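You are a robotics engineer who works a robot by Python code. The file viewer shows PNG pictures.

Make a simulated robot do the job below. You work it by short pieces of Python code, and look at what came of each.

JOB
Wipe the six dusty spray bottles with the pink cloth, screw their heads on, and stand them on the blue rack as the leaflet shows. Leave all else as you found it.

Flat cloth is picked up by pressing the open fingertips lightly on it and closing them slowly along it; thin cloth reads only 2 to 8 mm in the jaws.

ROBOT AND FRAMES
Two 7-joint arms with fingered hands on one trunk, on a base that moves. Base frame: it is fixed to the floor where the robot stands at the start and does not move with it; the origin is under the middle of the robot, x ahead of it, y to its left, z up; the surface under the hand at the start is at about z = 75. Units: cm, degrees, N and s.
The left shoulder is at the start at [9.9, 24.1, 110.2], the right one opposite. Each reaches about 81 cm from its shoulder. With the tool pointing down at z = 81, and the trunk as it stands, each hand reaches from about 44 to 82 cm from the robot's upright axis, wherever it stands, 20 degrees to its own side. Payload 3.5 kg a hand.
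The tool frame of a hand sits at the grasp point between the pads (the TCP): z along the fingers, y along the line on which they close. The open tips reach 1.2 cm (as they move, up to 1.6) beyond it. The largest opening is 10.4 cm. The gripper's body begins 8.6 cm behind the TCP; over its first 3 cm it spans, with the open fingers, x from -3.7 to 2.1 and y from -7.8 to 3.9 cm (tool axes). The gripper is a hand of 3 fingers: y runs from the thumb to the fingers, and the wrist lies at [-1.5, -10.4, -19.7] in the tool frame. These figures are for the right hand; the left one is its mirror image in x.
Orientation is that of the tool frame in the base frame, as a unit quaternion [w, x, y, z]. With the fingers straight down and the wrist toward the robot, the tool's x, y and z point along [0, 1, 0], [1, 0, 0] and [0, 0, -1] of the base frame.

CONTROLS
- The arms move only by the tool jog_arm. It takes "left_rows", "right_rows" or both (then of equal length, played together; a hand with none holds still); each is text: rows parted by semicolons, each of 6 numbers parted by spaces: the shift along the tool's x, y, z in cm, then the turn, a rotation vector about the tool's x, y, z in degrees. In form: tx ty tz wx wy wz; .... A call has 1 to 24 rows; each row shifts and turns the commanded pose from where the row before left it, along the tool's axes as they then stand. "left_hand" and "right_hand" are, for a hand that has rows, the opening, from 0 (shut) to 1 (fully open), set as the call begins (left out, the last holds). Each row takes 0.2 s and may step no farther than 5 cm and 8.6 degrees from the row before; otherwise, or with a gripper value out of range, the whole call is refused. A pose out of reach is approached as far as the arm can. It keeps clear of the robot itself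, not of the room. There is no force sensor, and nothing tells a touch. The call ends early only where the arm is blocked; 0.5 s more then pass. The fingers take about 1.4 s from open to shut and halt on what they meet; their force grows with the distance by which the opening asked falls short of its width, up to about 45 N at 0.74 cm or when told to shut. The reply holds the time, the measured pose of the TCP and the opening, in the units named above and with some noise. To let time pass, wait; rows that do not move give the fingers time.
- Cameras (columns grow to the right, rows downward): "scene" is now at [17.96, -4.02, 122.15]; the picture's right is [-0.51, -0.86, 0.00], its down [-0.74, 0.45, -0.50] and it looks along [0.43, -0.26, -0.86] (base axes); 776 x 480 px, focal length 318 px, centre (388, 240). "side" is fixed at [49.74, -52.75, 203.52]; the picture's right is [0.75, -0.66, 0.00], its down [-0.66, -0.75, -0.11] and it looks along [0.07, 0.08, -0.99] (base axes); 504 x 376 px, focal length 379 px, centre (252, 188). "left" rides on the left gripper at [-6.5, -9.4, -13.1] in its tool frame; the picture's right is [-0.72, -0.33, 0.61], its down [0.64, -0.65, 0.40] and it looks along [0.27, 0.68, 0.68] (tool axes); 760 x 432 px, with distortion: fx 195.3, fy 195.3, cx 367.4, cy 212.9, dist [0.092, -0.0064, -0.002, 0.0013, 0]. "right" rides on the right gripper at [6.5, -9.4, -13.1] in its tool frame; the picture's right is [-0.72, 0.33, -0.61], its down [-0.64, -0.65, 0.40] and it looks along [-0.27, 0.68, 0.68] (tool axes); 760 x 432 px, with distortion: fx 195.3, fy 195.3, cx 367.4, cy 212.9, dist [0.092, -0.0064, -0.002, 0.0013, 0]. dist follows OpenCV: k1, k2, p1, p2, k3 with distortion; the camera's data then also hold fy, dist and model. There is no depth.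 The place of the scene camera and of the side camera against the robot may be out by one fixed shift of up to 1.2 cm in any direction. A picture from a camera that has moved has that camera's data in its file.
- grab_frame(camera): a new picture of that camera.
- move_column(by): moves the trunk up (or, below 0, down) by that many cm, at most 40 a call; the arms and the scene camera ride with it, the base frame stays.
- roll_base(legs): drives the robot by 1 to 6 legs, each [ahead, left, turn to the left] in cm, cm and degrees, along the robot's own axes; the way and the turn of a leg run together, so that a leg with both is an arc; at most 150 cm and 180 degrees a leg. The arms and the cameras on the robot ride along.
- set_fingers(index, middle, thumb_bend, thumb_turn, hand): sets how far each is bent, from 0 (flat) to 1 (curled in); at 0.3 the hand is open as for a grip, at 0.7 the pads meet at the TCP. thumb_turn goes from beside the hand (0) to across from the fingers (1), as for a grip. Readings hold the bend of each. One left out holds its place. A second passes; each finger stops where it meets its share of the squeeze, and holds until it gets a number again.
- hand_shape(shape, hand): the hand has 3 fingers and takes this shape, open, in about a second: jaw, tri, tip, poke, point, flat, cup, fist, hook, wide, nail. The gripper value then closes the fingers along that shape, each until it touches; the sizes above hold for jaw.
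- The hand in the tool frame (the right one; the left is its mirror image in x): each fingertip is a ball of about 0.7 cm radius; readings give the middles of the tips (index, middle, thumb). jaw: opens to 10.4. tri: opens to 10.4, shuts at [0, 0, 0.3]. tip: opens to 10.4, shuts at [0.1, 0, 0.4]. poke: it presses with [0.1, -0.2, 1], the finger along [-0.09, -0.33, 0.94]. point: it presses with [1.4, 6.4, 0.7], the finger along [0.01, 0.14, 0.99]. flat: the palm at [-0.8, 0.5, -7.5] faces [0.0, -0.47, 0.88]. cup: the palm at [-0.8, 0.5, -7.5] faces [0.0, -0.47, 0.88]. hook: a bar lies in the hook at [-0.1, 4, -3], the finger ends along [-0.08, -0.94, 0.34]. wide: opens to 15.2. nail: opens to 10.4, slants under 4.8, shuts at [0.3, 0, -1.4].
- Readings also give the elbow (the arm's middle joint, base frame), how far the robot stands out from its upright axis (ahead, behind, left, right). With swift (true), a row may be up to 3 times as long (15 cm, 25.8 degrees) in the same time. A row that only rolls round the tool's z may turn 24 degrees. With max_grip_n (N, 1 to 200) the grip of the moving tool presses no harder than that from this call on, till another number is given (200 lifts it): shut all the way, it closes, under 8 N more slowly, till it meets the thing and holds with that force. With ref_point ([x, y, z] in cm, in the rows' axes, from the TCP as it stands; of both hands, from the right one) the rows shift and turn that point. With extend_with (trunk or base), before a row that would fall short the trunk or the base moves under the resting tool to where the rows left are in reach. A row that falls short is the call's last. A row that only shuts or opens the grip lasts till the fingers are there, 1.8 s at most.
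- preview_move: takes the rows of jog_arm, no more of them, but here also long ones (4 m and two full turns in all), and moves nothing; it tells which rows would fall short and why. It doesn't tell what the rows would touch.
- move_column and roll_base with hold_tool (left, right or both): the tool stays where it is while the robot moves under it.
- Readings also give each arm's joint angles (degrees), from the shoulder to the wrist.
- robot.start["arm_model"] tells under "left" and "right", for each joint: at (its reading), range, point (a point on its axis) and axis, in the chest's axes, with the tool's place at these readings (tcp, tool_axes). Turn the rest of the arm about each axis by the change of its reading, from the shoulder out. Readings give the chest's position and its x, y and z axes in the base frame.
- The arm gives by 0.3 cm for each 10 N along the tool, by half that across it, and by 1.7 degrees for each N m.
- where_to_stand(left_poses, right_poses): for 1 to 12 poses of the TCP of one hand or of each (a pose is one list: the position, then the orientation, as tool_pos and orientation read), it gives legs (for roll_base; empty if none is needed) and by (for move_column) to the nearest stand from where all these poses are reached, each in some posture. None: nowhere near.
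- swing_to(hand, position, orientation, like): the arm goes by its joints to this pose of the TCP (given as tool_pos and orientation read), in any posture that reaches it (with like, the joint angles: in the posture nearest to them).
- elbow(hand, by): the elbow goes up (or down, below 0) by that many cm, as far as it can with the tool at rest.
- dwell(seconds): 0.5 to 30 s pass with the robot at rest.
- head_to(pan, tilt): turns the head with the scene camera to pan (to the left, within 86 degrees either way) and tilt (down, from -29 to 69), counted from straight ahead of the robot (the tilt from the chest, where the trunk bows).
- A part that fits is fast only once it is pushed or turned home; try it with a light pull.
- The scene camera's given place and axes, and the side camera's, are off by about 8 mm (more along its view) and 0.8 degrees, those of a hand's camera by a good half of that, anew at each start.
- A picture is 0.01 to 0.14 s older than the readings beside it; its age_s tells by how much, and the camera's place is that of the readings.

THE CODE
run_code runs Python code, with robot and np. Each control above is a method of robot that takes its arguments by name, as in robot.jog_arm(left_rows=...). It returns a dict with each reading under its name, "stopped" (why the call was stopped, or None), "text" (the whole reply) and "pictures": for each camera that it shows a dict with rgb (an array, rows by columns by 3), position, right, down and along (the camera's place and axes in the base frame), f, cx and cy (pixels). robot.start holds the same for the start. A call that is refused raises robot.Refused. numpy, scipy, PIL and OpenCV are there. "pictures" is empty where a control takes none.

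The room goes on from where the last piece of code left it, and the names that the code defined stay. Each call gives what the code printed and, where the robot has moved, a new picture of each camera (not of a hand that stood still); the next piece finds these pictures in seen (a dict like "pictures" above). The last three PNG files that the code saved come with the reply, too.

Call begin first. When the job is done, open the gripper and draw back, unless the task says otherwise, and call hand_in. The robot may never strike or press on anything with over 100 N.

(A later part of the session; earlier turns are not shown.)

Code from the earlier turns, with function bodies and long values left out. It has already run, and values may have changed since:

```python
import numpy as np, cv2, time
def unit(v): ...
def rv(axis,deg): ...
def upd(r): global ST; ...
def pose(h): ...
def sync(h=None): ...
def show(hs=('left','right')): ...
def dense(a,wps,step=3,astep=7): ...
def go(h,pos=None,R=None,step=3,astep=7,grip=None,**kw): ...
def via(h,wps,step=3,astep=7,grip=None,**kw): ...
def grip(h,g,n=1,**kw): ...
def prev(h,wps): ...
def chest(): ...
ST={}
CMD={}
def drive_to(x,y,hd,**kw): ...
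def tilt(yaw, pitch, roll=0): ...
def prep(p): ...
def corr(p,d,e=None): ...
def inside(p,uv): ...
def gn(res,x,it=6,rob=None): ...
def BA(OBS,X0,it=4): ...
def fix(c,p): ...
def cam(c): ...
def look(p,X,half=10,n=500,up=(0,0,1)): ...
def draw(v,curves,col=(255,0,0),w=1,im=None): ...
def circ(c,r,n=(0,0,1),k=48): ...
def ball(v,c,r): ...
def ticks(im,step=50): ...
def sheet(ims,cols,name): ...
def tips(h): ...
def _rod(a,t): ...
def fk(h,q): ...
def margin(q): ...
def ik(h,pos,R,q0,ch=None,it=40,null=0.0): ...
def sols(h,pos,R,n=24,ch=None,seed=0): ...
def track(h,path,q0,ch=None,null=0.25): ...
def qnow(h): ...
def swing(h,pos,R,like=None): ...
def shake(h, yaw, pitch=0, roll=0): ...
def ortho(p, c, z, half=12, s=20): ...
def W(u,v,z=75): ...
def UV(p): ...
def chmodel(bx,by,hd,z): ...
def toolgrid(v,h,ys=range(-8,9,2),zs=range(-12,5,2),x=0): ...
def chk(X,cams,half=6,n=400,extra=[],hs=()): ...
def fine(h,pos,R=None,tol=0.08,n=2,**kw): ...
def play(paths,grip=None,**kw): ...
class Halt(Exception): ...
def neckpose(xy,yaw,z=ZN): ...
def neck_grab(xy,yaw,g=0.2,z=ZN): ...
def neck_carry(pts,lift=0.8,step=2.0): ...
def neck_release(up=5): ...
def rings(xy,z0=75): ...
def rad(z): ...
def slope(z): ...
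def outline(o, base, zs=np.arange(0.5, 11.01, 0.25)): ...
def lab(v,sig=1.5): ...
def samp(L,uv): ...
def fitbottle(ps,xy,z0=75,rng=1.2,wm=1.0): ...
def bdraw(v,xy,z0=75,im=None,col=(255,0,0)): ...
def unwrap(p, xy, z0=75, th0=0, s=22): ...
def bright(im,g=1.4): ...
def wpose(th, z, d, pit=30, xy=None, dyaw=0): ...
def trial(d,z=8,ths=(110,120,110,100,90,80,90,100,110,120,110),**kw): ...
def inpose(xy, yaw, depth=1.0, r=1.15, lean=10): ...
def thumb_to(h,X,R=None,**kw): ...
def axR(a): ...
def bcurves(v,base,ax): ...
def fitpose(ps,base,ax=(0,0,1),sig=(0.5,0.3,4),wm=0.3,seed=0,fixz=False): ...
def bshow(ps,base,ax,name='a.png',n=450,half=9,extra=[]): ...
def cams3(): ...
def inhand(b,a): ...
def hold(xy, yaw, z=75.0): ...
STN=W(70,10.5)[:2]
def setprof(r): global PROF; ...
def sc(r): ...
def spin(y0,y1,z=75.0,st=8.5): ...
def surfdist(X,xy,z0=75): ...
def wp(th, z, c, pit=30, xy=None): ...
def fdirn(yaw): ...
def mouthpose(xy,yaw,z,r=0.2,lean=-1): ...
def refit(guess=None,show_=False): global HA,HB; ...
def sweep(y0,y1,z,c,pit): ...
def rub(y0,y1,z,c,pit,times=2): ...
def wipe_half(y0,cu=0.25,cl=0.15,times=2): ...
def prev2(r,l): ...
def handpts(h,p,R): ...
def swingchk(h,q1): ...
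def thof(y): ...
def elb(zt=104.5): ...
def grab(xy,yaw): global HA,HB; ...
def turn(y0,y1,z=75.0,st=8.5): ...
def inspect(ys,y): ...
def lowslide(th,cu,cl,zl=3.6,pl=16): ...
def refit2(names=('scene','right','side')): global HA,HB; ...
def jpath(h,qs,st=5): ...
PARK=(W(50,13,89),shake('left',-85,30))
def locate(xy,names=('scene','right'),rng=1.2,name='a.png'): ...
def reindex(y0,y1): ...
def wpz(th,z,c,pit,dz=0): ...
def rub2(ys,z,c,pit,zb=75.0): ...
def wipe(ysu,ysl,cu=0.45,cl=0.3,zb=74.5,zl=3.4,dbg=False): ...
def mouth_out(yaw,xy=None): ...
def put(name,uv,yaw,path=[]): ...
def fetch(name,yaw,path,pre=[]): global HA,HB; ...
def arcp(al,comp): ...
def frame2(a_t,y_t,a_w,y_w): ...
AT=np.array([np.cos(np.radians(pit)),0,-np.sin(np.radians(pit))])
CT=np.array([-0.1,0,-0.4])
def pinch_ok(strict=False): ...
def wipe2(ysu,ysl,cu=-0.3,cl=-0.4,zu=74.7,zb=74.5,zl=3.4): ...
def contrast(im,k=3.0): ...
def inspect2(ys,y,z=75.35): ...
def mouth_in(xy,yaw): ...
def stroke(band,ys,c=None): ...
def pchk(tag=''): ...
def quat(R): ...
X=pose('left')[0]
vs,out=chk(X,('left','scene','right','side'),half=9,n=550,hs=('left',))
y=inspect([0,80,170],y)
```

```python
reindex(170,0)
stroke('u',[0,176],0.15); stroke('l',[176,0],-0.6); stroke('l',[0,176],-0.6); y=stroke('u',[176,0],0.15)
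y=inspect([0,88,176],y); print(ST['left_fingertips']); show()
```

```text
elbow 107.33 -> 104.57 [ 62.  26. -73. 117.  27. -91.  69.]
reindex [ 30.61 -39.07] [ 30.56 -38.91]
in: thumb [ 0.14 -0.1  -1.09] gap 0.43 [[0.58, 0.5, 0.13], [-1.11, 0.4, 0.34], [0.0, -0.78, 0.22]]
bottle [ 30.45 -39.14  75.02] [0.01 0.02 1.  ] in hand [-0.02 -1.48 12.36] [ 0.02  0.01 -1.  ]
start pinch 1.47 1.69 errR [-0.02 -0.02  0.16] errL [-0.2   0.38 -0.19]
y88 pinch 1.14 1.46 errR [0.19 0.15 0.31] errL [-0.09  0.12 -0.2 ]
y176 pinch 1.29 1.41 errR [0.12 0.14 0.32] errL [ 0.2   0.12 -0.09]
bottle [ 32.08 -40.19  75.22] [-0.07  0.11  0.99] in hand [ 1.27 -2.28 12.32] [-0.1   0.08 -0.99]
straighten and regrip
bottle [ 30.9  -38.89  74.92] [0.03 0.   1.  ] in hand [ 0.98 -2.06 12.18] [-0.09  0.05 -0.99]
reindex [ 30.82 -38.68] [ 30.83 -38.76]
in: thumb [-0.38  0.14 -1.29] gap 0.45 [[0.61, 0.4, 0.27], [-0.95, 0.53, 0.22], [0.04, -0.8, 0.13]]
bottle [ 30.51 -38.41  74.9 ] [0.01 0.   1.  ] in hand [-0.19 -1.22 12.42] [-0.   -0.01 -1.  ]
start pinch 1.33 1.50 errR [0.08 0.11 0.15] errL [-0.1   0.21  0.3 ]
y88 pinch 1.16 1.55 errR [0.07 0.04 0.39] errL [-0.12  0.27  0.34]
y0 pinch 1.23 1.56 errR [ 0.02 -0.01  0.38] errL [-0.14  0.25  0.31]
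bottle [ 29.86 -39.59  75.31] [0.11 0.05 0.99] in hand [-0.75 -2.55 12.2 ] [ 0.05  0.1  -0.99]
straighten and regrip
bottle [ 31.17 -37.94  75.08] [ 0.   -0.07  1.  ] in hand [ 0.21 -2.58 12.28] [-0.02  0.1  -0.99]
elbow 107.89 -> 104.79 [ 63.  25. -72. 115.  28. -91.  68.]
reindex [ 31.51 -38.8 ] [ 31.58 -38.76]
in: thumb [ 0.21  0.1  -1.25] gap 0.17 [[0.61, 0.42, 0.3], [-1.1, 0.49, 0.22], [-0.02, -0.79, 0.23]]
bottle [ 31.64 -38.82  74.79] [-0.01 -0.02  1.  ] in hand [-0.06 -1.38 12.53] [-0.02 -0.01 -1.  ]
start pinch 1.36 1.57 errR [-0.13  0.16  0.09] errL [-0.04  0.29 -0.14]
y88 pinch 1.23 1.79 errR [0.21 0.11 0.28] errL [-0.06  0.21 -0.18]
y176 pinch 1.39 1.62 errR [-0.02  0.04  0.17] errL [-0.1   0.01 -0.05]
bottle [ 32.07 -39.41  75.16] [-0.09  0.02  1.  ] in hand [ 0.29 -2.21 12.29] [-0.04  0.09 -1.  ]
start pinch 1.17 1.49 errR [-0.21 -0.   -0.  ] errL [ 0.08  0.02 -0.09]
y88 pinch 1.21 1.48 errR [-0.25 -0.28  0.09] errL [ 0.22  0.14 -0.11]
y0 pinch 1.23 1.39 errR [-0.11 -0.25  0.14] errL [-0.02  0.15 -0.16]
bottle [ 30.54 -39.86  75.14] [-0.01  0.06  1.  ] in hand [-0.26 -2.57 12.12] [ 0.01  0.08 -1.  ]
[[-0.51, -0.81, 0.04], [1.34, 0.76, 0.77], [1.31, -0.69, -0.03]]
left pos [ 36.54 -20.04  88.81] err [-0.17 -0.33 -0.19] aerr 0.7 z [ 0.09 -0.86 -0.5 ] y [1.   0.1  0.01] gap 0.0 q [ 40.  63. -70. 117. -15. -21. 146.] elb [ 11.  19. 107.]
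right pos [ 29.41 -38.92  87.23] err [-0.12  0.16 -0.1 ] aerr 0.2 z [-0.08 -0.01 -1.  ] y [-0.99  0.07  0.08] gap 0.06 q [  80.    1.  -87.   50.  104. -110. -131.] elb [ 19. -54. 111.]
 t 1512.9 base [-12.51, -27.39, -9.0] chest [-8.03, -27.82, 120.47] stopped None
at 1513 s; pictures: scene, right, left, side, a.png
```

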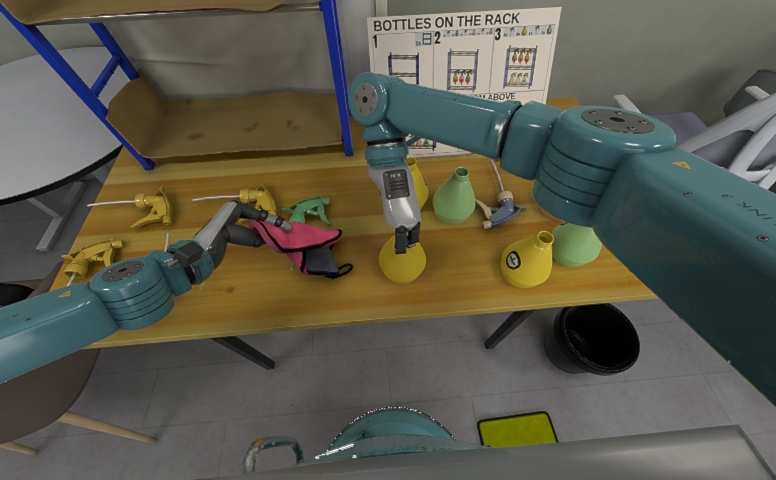

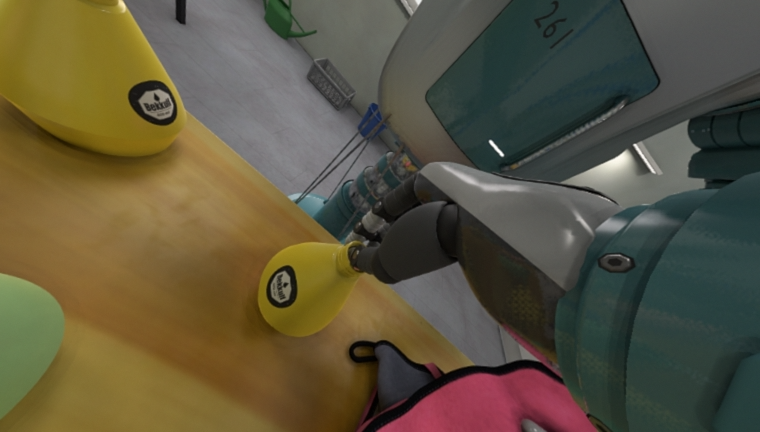

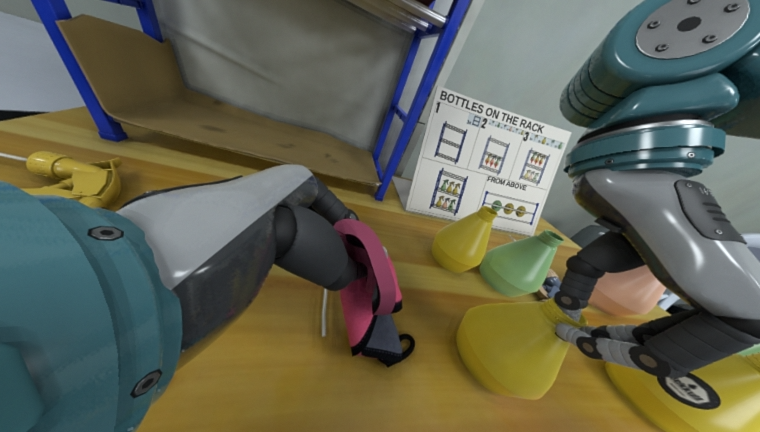

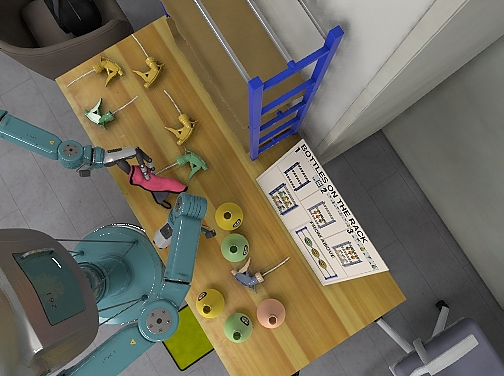

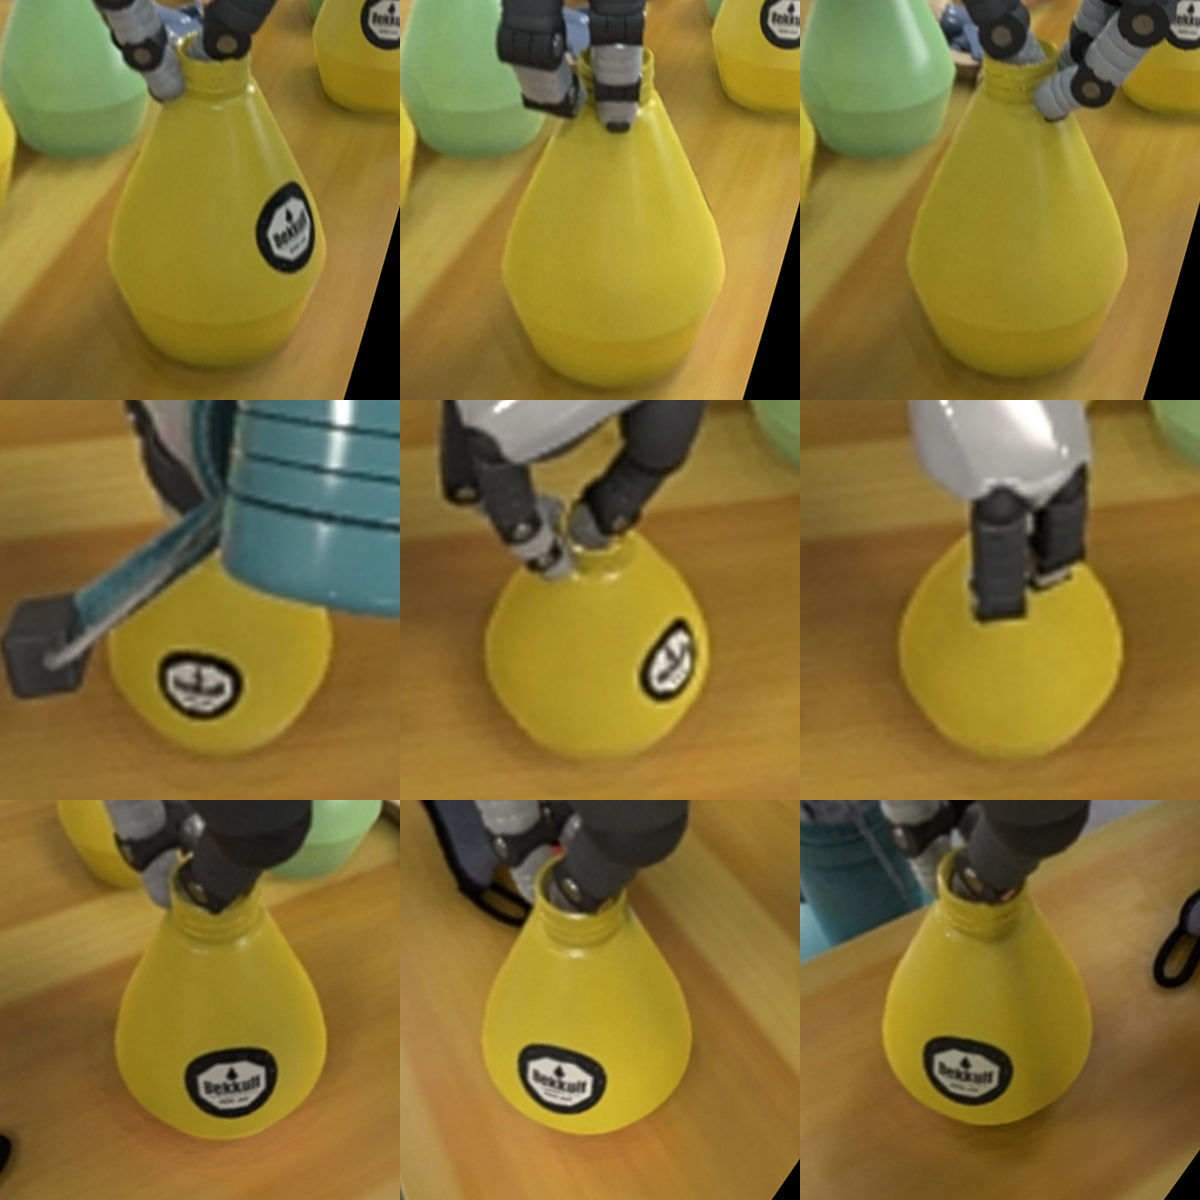

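```python
sync('right'); refit(); go('right',*hold(STN,176,75.0))
mouth_out(176)
via('right',[mouthpose(STN,150,92),mouthpose(STN,90,94)],step=3,astep=8.3)
xy=locate(STN,names=('scene','right','left'),rng=2,name='b.png')
def bellypose(h,xy,psi,pit=24,z0=75.0,roll=0):
    R=shake(h,psi,pit,roll); ct=CT*([1,1,1] if h=='right' else [-1,1,1])
    return np.array([xy[0],xy[1],z0+4.3])-R@ct,R
p,R=bellypose('right',xy,70)
wps=[(np.array([27,-46,94.]),tilt(50,25)),(p-8*R[:,2]+[0,0,7],R),(p-5*R[:,2]+[0,0,0.5],R),(p,R),(p+[0,0,12],R),(p+[0,-3,16],R@rv([0,0,1],85))]
print(prev('right',wps))
Q,E=track('right',dense(CMD['right'],wps),qnow('right')); print(np.round(Q[::4]),E.max())
upd(robot.hand_shape(shape='wide',hand='right'))
via('right',wps[:3],grip=0.82); show(('right',))
```

```text
bottle [ 30.25 -39.18  74.97] [ 0.03 -0.01  1.  ] in hand [ 0.01 -1.8  12.16] [ 0.02  0.04 -1.  ]
located [ 30.85 -38.98] [69.95 10.2 ] moved [-0.29  0.1 ] views [array([-0.1 ,  0.02]), array([ 0.14, -0.07]), array([-0.04,  0.56])]
every row is in reach
right fingertips at the last pose, as now bent (base frame): [[31.6, -42.1, 94.0], [30.0, -41.6, 93.9], [31.1, -41.1, 96.1]]
[[ 84.  37. -86. 102. 100. -54. -36.]
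 [ 74.  59. -84. 121.  83. -30. -15.]
 [ 57.  68. -76. 126.  58. -15.  19.]
 [ 35.  64. -58. 123.  45. -12.  46.]
 [ 13.  55. -38. 122.  38. -16.  65.]
 [  3.  42. -30. 116.  35. -17.  73.]
 [  8.  28. -38.  98.  29. -10.  67.]
 [  7.  28. -29. 122.  26. -34.  74.]
 [ 11.  22. -24. 128.  25. -64.  95.]
 [ 22.  21. -24. 127.  34. -87. 118.]
 [ 36.  28. -30. 121.  55. -96. 146.]] 0.0038119343557030255
right pos [ 29.5  -43.09  81.74] err [ 0.07 -0.2  -0.02] aerr 0.5 z [ 0.31  0.86 -0.4 ] y [ 0.94 -0.34  0.01] gap 12.39 q [  5.  37. -36. 106.  37. -10.  66.] elb [-11. -69.  95.]
 t 1525.6 base [-12.51, -27.39, -9.0] chest [-8.05, -28.01, 120.49] stopped None
at 1526 s; pictures: scene, right, side, b.png
```

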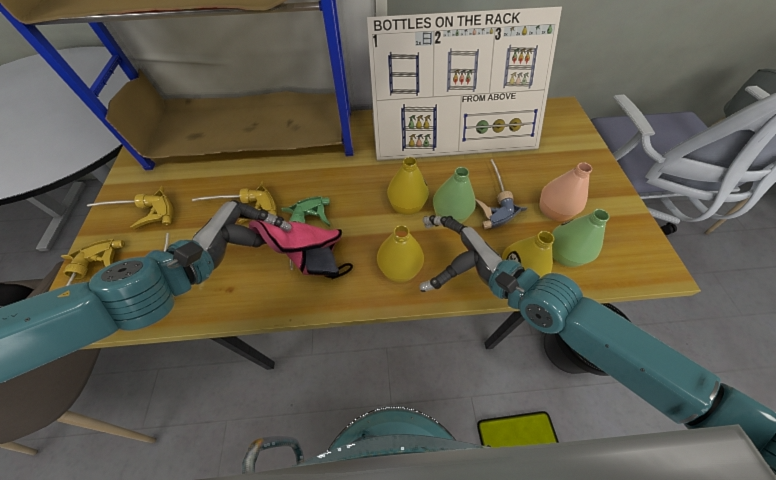

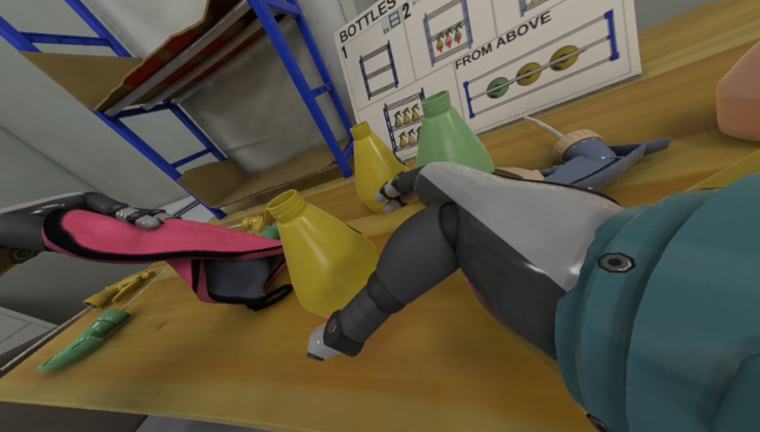

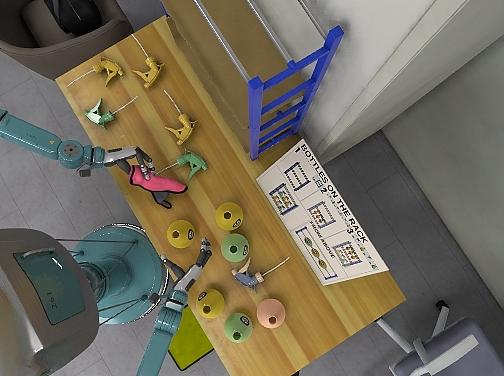

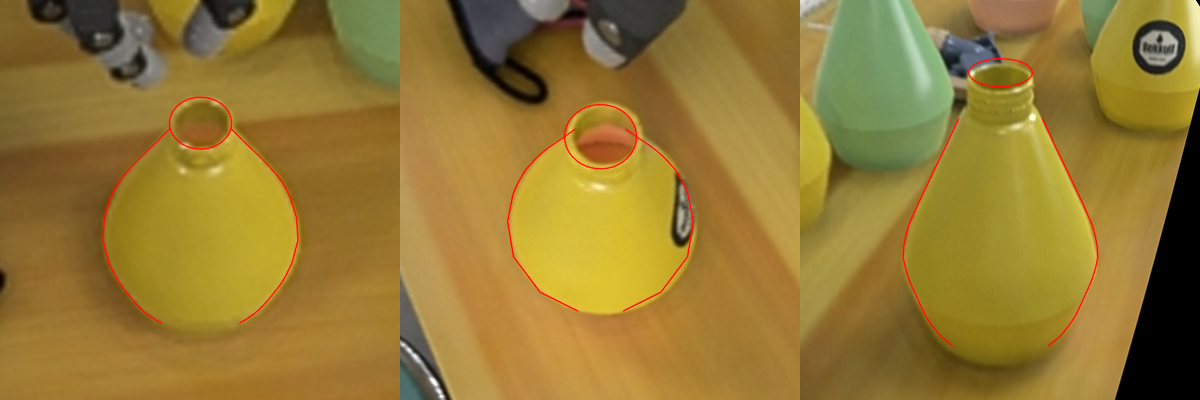

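```python
fine('right',p,R,step=1.5)
grip('right',0.0,max_grip_n=8); print(ST['right_finger_gap'],ST['right_fingertips'])
assert ST['right_finger_gap']>8
R2=shake('right',35,10)@rv([0,0,1],80)
via('right',[(p+[0,0,3],R),(p+[0,-1,13],R),(p+[2,-3,17],R2)],step=2.5,astep=7)
show(('right',)); q,Rq=pose('right'); X=q+Rq@(CT-4.3*AT)
vs,out=chk(X,('left','scene'),half=8,n=550); sheet([bright(o,1.3) for o in out],2,'a.png')
```

```text
8.55 [[0.66, 2.93, 0.44], [-1.02, 3.35, 0.41], [0.03, -6.96, -0.39]]
right pos [ 32.85 -41.98  96.02] err [-0.14 -0.38 -0.21] aerr 0.4 z [ 0.8   0.57 -0.17] y [-0.04 -0.24 -0.97] gap 8.18 q [ 14.   4. -18. 133.  17. -94. 158.] elb [ -4. -54.  91.]
 t 1535.9 base [-12.51, -27.39, -9.0] chest [-8.04, -28.01, 120.46] stopped None
at 1536 s; pictures: scene, right, side, a.png
```

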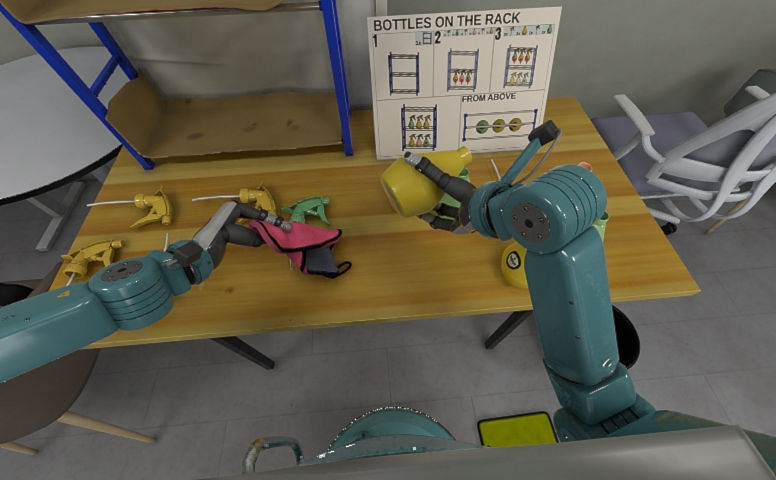

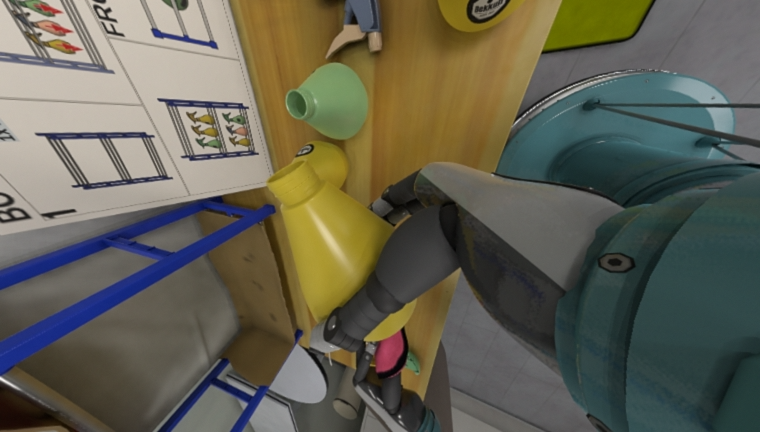

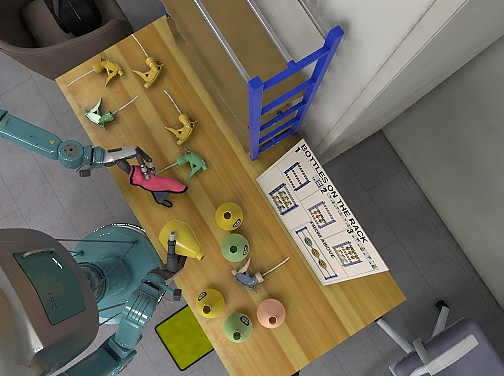

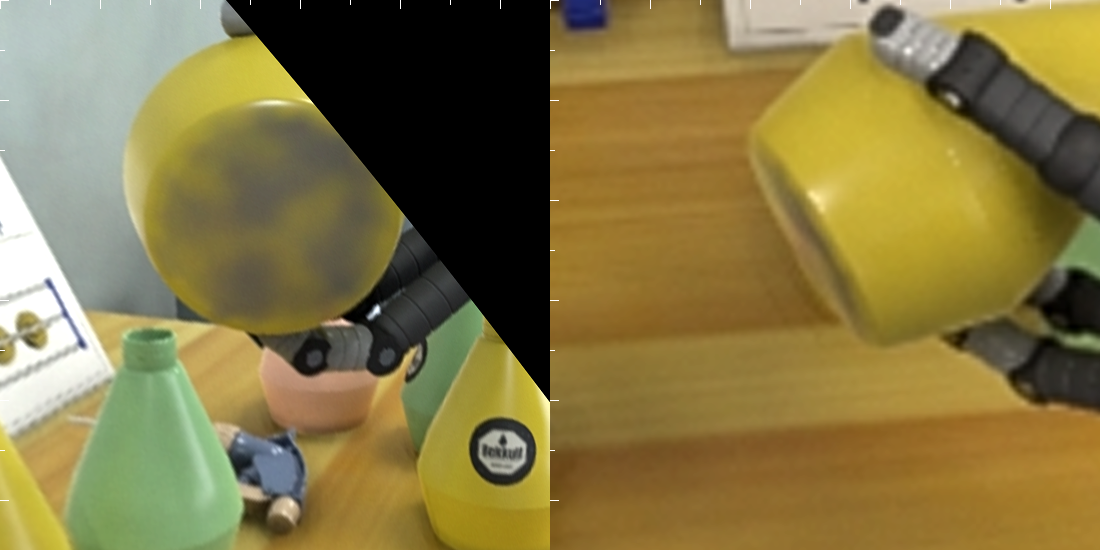

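```python
print(ST['right_fingertips'],ST['right_bend'])
def bfit(h,ct,at,names=('left','scene','right'),show_=True,sig=(0.8,0.8,6)):
    p,R=pose(h); ps=[cam(c) for c in names]
    b,a=fitpose(ps,p+R@(ct-4.3*at),R@at,sig=sig)
    at2=R.T@a; ct2=R.T@(b+4.3*a-p); print('bottle',b,a,'in hand ct',ct2,'at',at2)
    if show_: bshow(ps,b,a,half=10,n=500)
    return ct2,at2
ct,at=bfit('right',CT+[0,-1.5,0],AT)
import inspect as _i
print(wp(90,7.6,0,28),STN, wp(90,3.4,0,18))
```

```text
[[0.58, 2.95, 0.41], [-1.07, 3.22, 0.38], [-0.03, -6.62, -0.17]] [0.52, 0.5, 0.11, 0.99]
bottle [ 31.04 -37.23  96.97] [ 0.36 -0.92  0.11] in hand ct [-0.51 -1.56  0.  ] at [ 0.96  0.1  -0.25]
(array([ 30.64, -34.6 ,  82.76]), array([[ 0.  ,  1.  , -0.  ],
       [ 0.47, -0.  , -0.88],
       [-0.88,  0.  , -0.47]])) [ 31.14 -39.08] (array([ 30.64, -33.26,  78.51]), array([[ 0.  ,  1.  , -0.  ],
       [ 0.31, -0.  , -0.95],
       [-0.95,  0.  , -0.31]]))
at 1536 s; pictures: a.png
```

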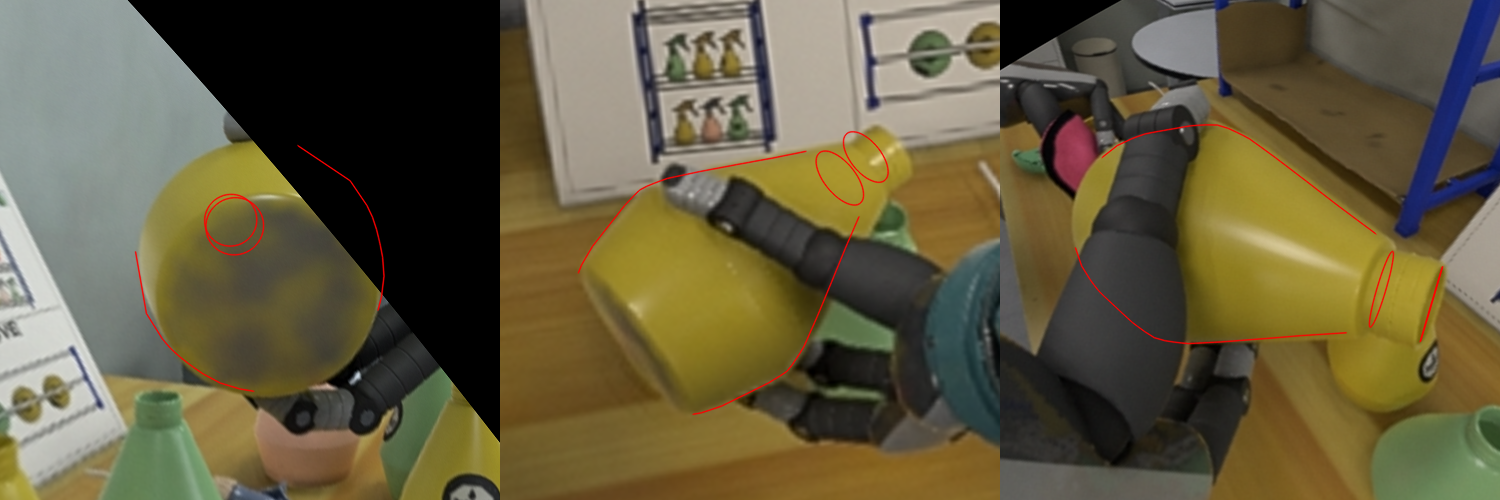

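```python
def bhold(h,ct,at,xy,psi,pit=24,z0=75.0):
    R=shake(h,psi,pit); R=axR(R@at).T@R
    return np.array([xy[0],xy[1],z0+4.3])-R@ct,R
p,R=bhold('right',ct,at,STN,55)
via('right',[(p+[0,-1,11],R),(p+[0,0,1.2],R)],step=2.5,astep=7)
ct,at=bfit('right',ct,at,show_=False)
p,R=bhold('right',ct,at,STN,55); go('right',p+[0,0,0.05],R,step=0.5)
grip('right',0.85); print(ST['right_fingertips'])
xy=locate(STN,names=('scene','right','left'),rng=1.5,name='b.png')
CT=np.array([-0.15,0,-0.9])
p,R=bellypose('right',xy,55); fine('right',p,R,step=1,astep=4)
grip('right',0.70); print(ST['right_fingertips'])
grip('right',0.0,max_grip_n=12); print(ST['right_finger_gap'],ST['right_fingertips'])
ct,at=bfit('right',CT,AT)
```

```text
bottle [ 31.41 -39.49  76.14] [-0.16 -0.03  0.99] in hand ct [-0.47 -1.65 -0.45] at [ 0.93 -0.01 -0.37]
[[0.58, 7.09, -0.5], [-1.05, 7.25, -0.39], [0.11, -7.22, -0.57]]
located [ 31.23 -39.2 ] [70.1  10.61] moved [ 0.09 -0.12] views [array([-0.01, -0.01]), array([-0.34, -0.19]), array([0.02, 0.44])]
[[0.59, 5.55, 0.34], [-1.06, 5.99, 0.34], [-0.02, -6.1, 0.14]]
9.88 [[0.66, 5.45, 0.48], [-1.09, 5.01, 0.4], [0.04, -6.01, 0.27]]
bottle [ 31.03 -39.15  74.79] [0.01 0.01 1.  ] in hand ct [-0.3  -0.21 -0.76] at [ 0.92  0.   -0.39]
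at 1548 s; pictures: scene, right, side, b.png, a.png
```

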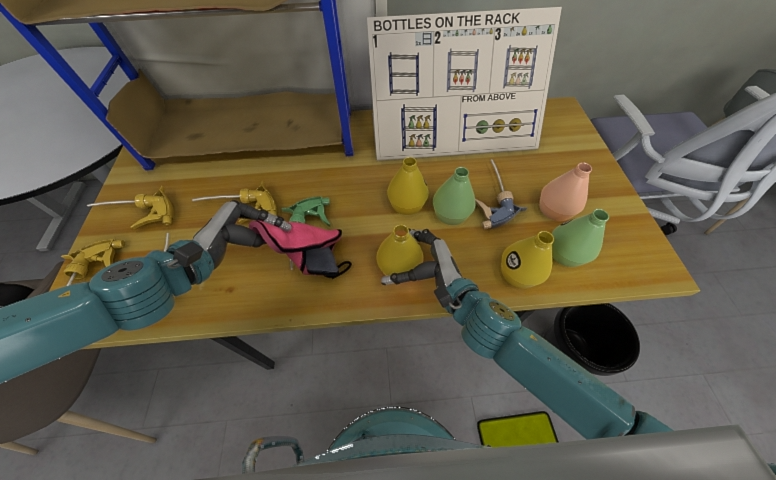

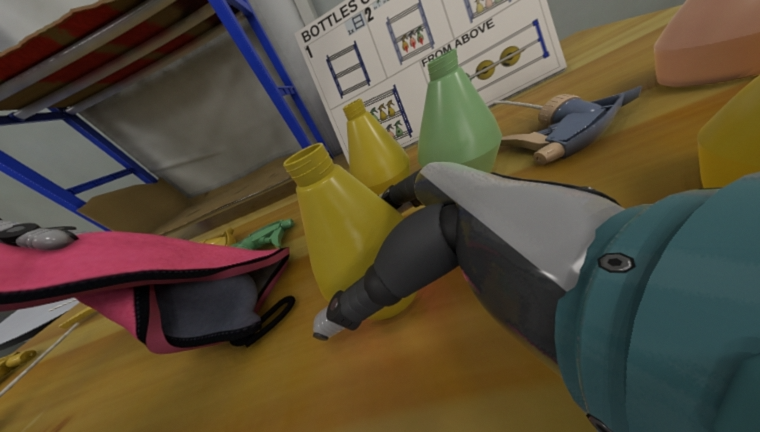

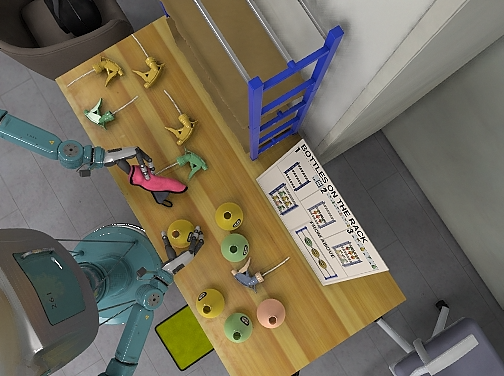

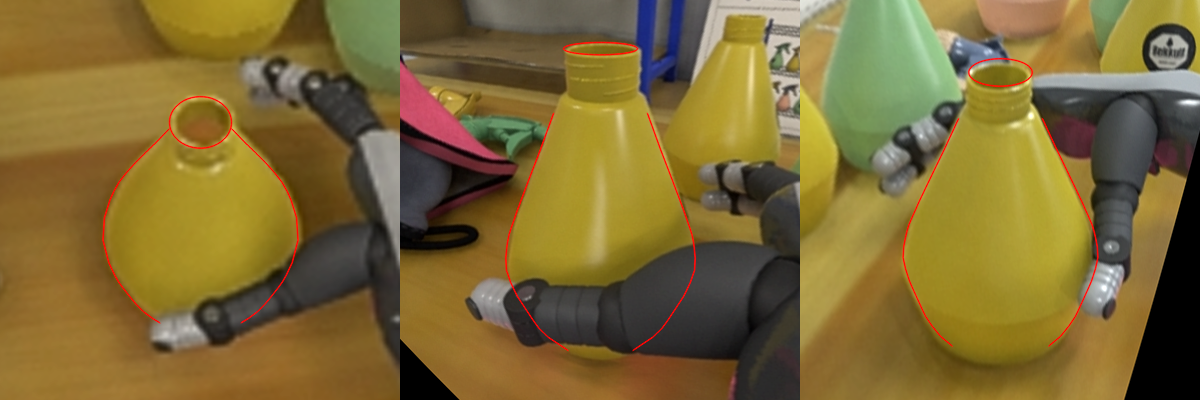

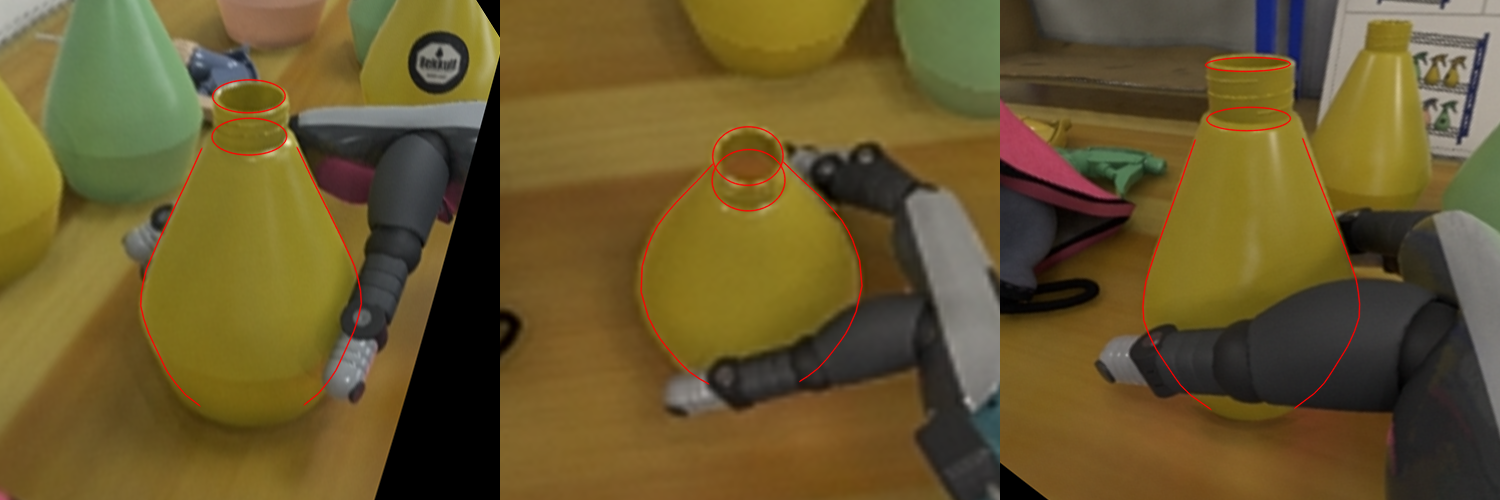

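```python
sync('left')
PARK2=(PARK[0]+[-4,6,3],shake('left',-80,20))
def present(ct,at):
    R2=shake('right',28,10)@rv([0,0,1],72); return np.array([31,-37,87.5])-R2@ct,R2
p,R=CMD['right']; p2,R2=present(ct,at)
wps=[(p+[0,0,2],R),(p+[0,0,7],R),(p2,R2)]
print(prev('right',wps))
play({'left':dense(CMD['left'],[PARK2],2.5),'right':dense(CMD['right'],wps[:1],0.8)})
print(ST['right_finger_gap'],ST['right_fingertips'])
via('right',wps[1:],step=2.5); show(); print(ST['right_fingertips'])
ct,at=bfit('right',ct,at)
```

```text
every row is in reach
right fingertips at the last pose, as now bent (base frame): [[32.4, -39.4, 82.1], [31.6, -37.7, 82.6], [31.9, -35.0, 92.8]]
9.01 [[0.58, 4.9, 0.67], [-1.17, 4.34, 0.37], [0.08, -5.49, 0.3]]
left pos [ 33.12 -13.46  92.01] err [0.41 0.25 0.01] aerr 0.4 z [ 0.16 -0.93 -0.34] y [ 0.99  0.17 -0.  ] gap 0.0 q [ -8.  65. -22. 123. -34.  -8. 161.] elb [  1.  22. 106.]
right pos [ 31.73 -37.25  87.31] err [-0.07 -0.29  0.04] aerr 0.4 z [ 0.87  0.47 -0.17] y [-0.   -0.35 -0.94] gap 9.19 q [  0.  -1. -30. 123.  -8. -72. 160.] elb [-11. -50.  90.]
 t 1553.6 base [-12.51, -27.4, -9.0] chest [-8.0, -27.9, 120.44] stopped None
[[0.57, 5.1, 0.62], [-1.2, 4.44, 0.41], [0.08, -5.49, 0.3]]
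bottle [ 30.45 -33.07  85.97] [ 0.17 -0.93  0.33] in hand ct [-0.41 -0.12 -0.4 ] at [ 0.94  0.01 -0.34]
at 1554 s; pictures: scene, right, left, side, a.png
```

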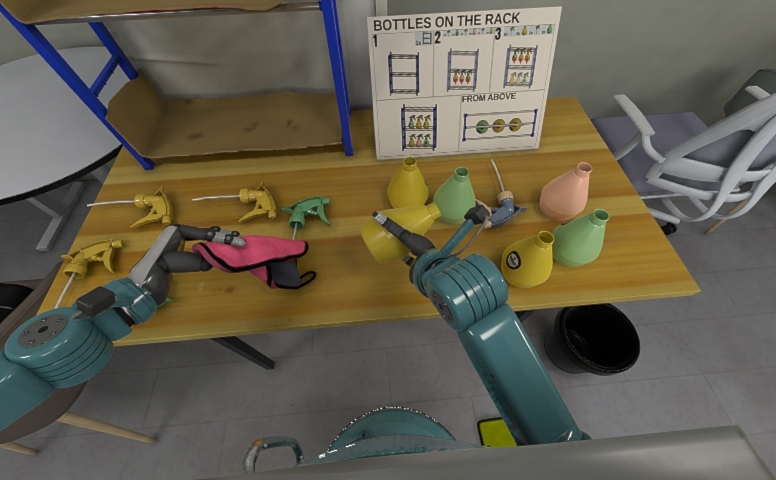

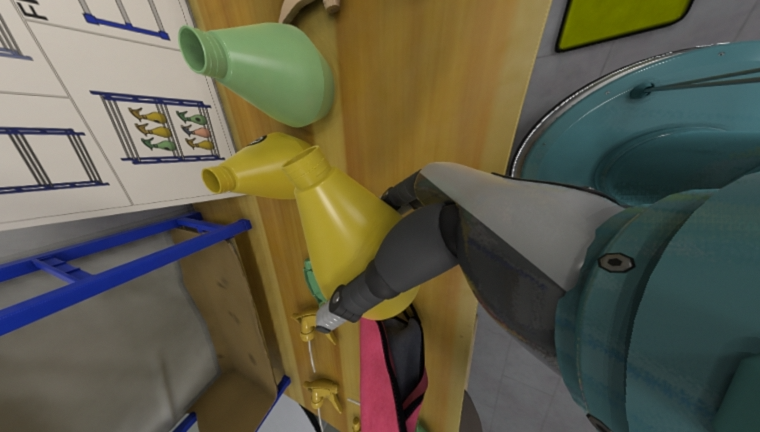

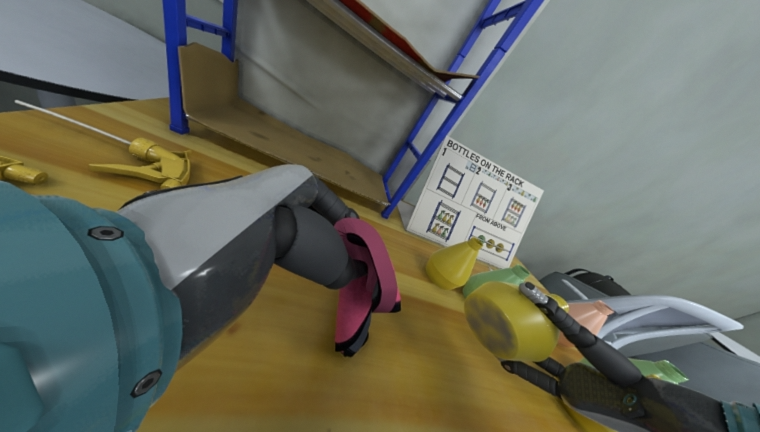

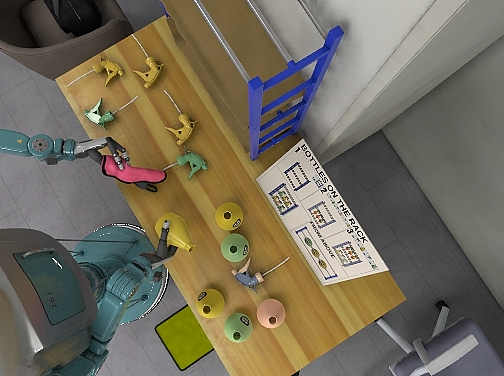

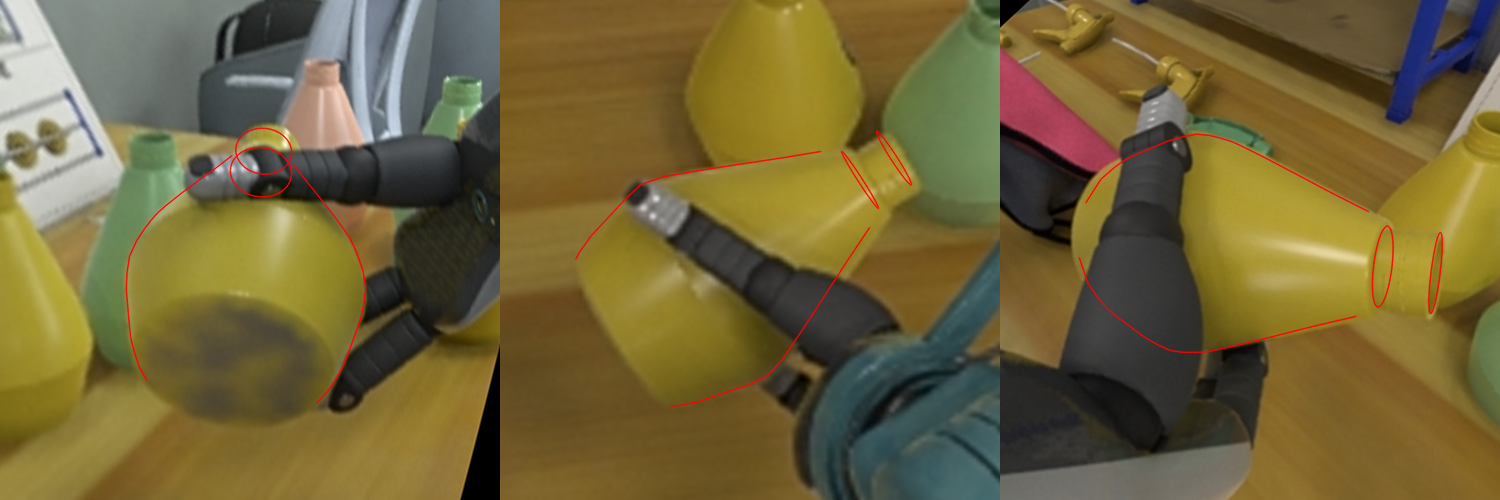

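```python
def lrel(Bc,n,s,t,c,R):
    up=unit(np.array([0,0,1.])-n*n[2]); sd=np.cross(up,n)
    T=np.array(ST['left_fingertips']); d=R.T@(-n); k=np.argmax(T@d); fore=T[k]@d+0.7
    mid=R@T.mean(0); mid=mid-n*(mid@n)
    return Bc+s*up+t*sd+(fore+c)*n-mid,R
def botrub(ct,at,c=0.2,n_=3,yaw=-90,pit=14,amp=2.0,ts=(0,)):
    sync('left'); p,R=pose('right'); Bc=p+R@(ct-4.3*at); n=-R@at; Rl=shake('left',yaw,pit)
    f=lambda s,t,c:lrel(Bc,n,s,t,c,Rl)
    via('left',[f(7,0,7),f(6.5,0,1.8)],step=3)
    wps=[f(3.6,0,1.0),f(amp,0,c)]
    for i in range(n_):
        t=ts[i%len(ts)]; wps+=[f(-amp,t,c),f(amp,t,c)]
    via('left',wps[:-1],step=1.5)
    print('errL',pose('left')[0]-CMD['left'][0],'errR',pose('right')[0]-CMD['right'][0],ST['right_fingertips'])
    dbg=cams3()
    via('left',[f(-amp,0,3),PARK2],step=3)
    return dbg
PARK2=(PARK[0]+[-2,4,3],shake('left',-88,22))
dbg=botrub(ct,at,c=0.2,n_=2)
p,R=pose('right'); X=p+R@(ct-4.3*at)
sheet([bright(look(d,X,9,450)['rgb'],1.3) for d in dbg],3,'b.png')
ct,at=bfit('right',ct,at); show()
```

```text
errL [-0.13  0.16 -0.12] errR [-0.07 -0.34 -0.01] [[0.48, 4.76, 0.6], [-1.06, 4.43, 0.49], [0.01, -5.37, 0.3]]
bottle [ 30.15 -33.4   86.65] [ 0.17 -0.95  0.27] in hand ct [-0.12 -0.41 -1.08] at [ 0.94  0.07 -0.34]
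left pos [ 34.44 -15.36  91.99] err [-0.27  0.35 -0.01] aerr 0.2 z [ 0.03 -0.93 -0.37] y [1.   0.03 0.  ] gap 0.0 q [ 11.  68. -38. 118. -14.  -2. 144.] elb [  5.  22. 107.]
right pos [ 31.89 -37.21  87.29] err [ 0.09 -0.25  0.02] aerr 0.3 z [ 0.87  0.47 -0.17] y [ 0.   -0.35 -0.94] gap 8.71 q [  0.  -1. -30. 123.  -8. -71. 160.] elb [-11. -50.  90.]
 t 1560.6 base [-12.51, -27.39, -9.0] chest [-8.0, -27.89, 120.53] stopped None
at 1561 s; pictures: scene, right, left, side, b.png, a.png
```

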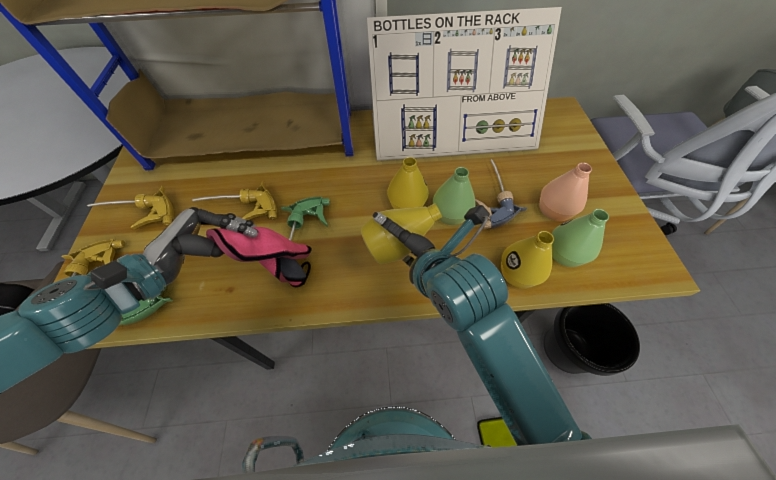

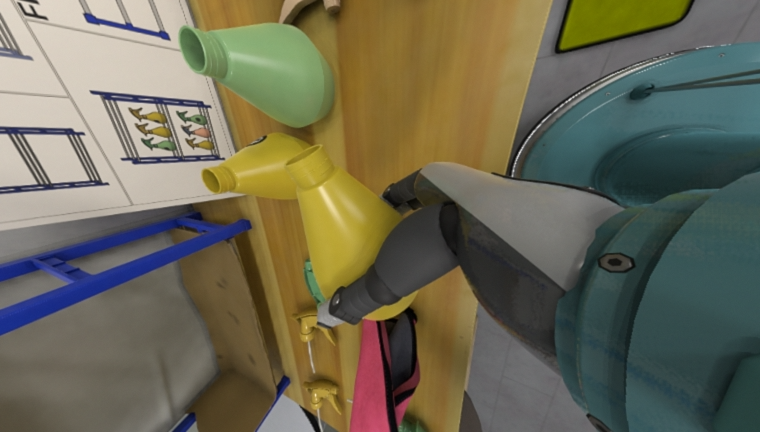

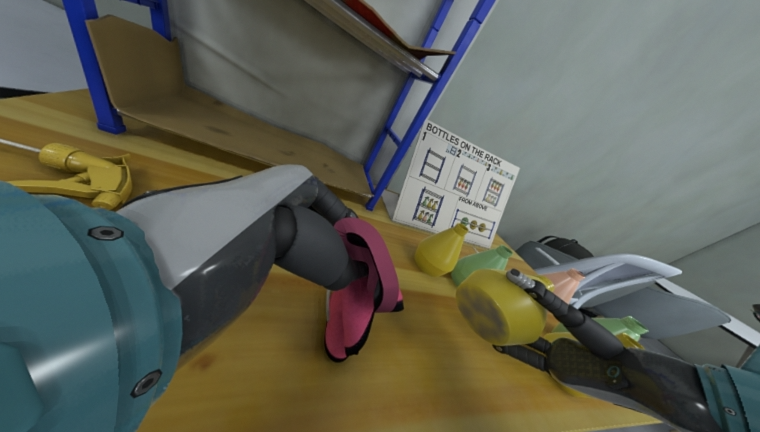

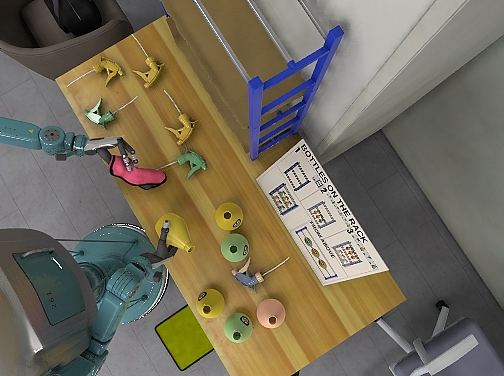

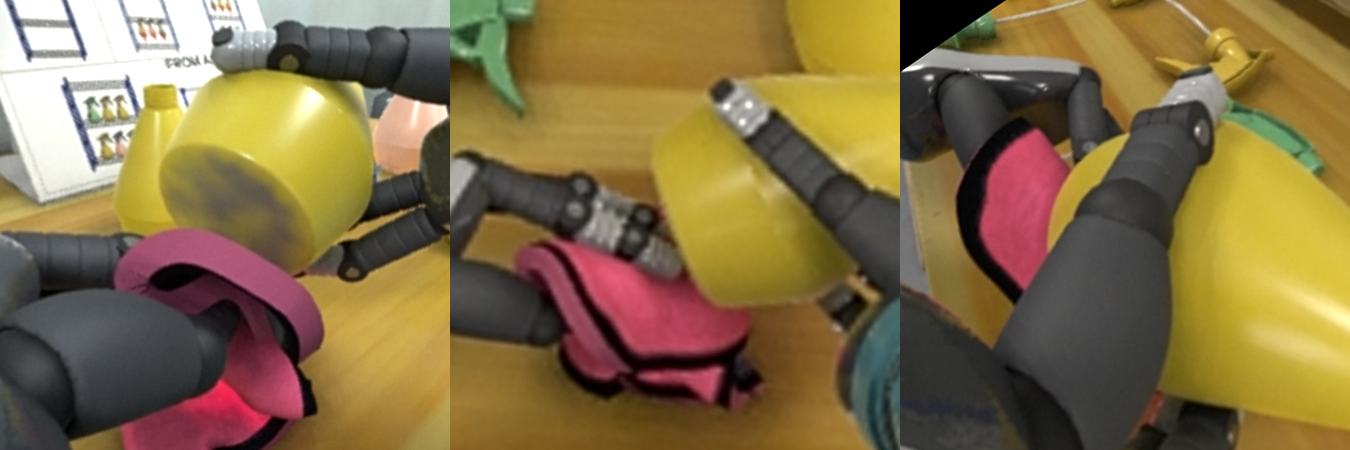

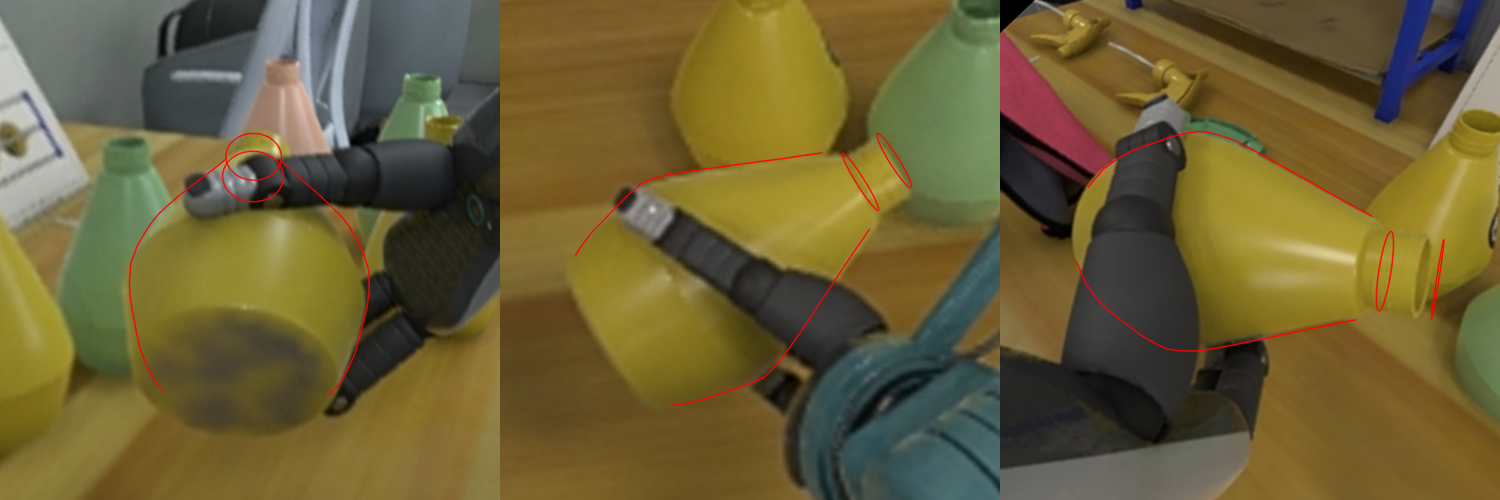

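```python
ct=np.array([-0.4,-0.2,-0.7]); at=unit([0.94,0.03,-0.34])
def botrub(ct,at,c=0.2,n_=3,yaw=-90,pit=0,lo=-1.0,hi=2.4,ts=(0,)):
    sync('left'); p,R=pose('right'); Bc=p+R@(ct-4.3*at); n=-R@at; Rl=shake('left',yaw,pit)
    f=lambda s,t,c:lrel(Bc,n,s,t,c,Rl)
    via('left',[f(1.5,0,8),f(1.0,0,2)],step=3)
    wps=[f(lo,0,c+0.4)]
    for i in range(n_):
        t=ts[i%len(ts)]; wps+=[f(hi,t,c),f(lo,t,c)]
    via('left',wps[:-1],step=1.3)
    print('errL',pose('left')[0]-CMD['left'][0],'errR',pose('right')[0]-CMD['right'][0],ST['right_fingertips'])
    dbg=cams3()
    via('left',[f(hi,0,3),PARK2],step=3)
    return dbg
dbg=botrub(ct,at,c=0.0,n_=3)
p,R=pose('right'); X=p+R@(ct-4.3*at)
sheet([bright(look(d,X,9,450)['rgb'],1.3) for d in dbg],3,'b.png')
ct2,at2=bfit('right',ct,at); show()
```

```text
errL [ 0.07 -0.15 -0.37] errR [ 0.1  -0.3   0.07] [[0.61, 4.58, 0.57], [-1.06, 4.42, 0.45], [0.1, -5.34, 0.31]]
bottle [ 30.25 -33.43  86.61] [ 0.17 -0.95  0.27] in hand ct [-0.09 -0.38 -1.02] at [ 0.94  0.07 -0.34]
left pos [ 34.87 -15.88  91.73] err [ 0.16 -0.17 -0.27] aerr 0.2 z [ 0.03 -0.93 -0.38] y [1.   0.03 0.  ] gap 0.0 q [ 13.  67. -40. 118. -12.  -3. 141.] elb [  6.  22. 107.]
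right pos [ 31.9  -37.23  87.28] err [ 0.1  -0.27  0.01] aerr 0.3 z [ 0.87  0.47 -0.17] y [ 0.   -0.35 -0.94] gap 8.69 q [  0.  -1. -30. 123.  -8. -71. 160.] elb [-11. -50.  90.]
 t 1569.5 base [-12.51, -27.4, -9.0] chest [-7.97, -27.88, 120.47] stopped None
at 1570 s; pictures: scene, left, side, b.png, a.png
```

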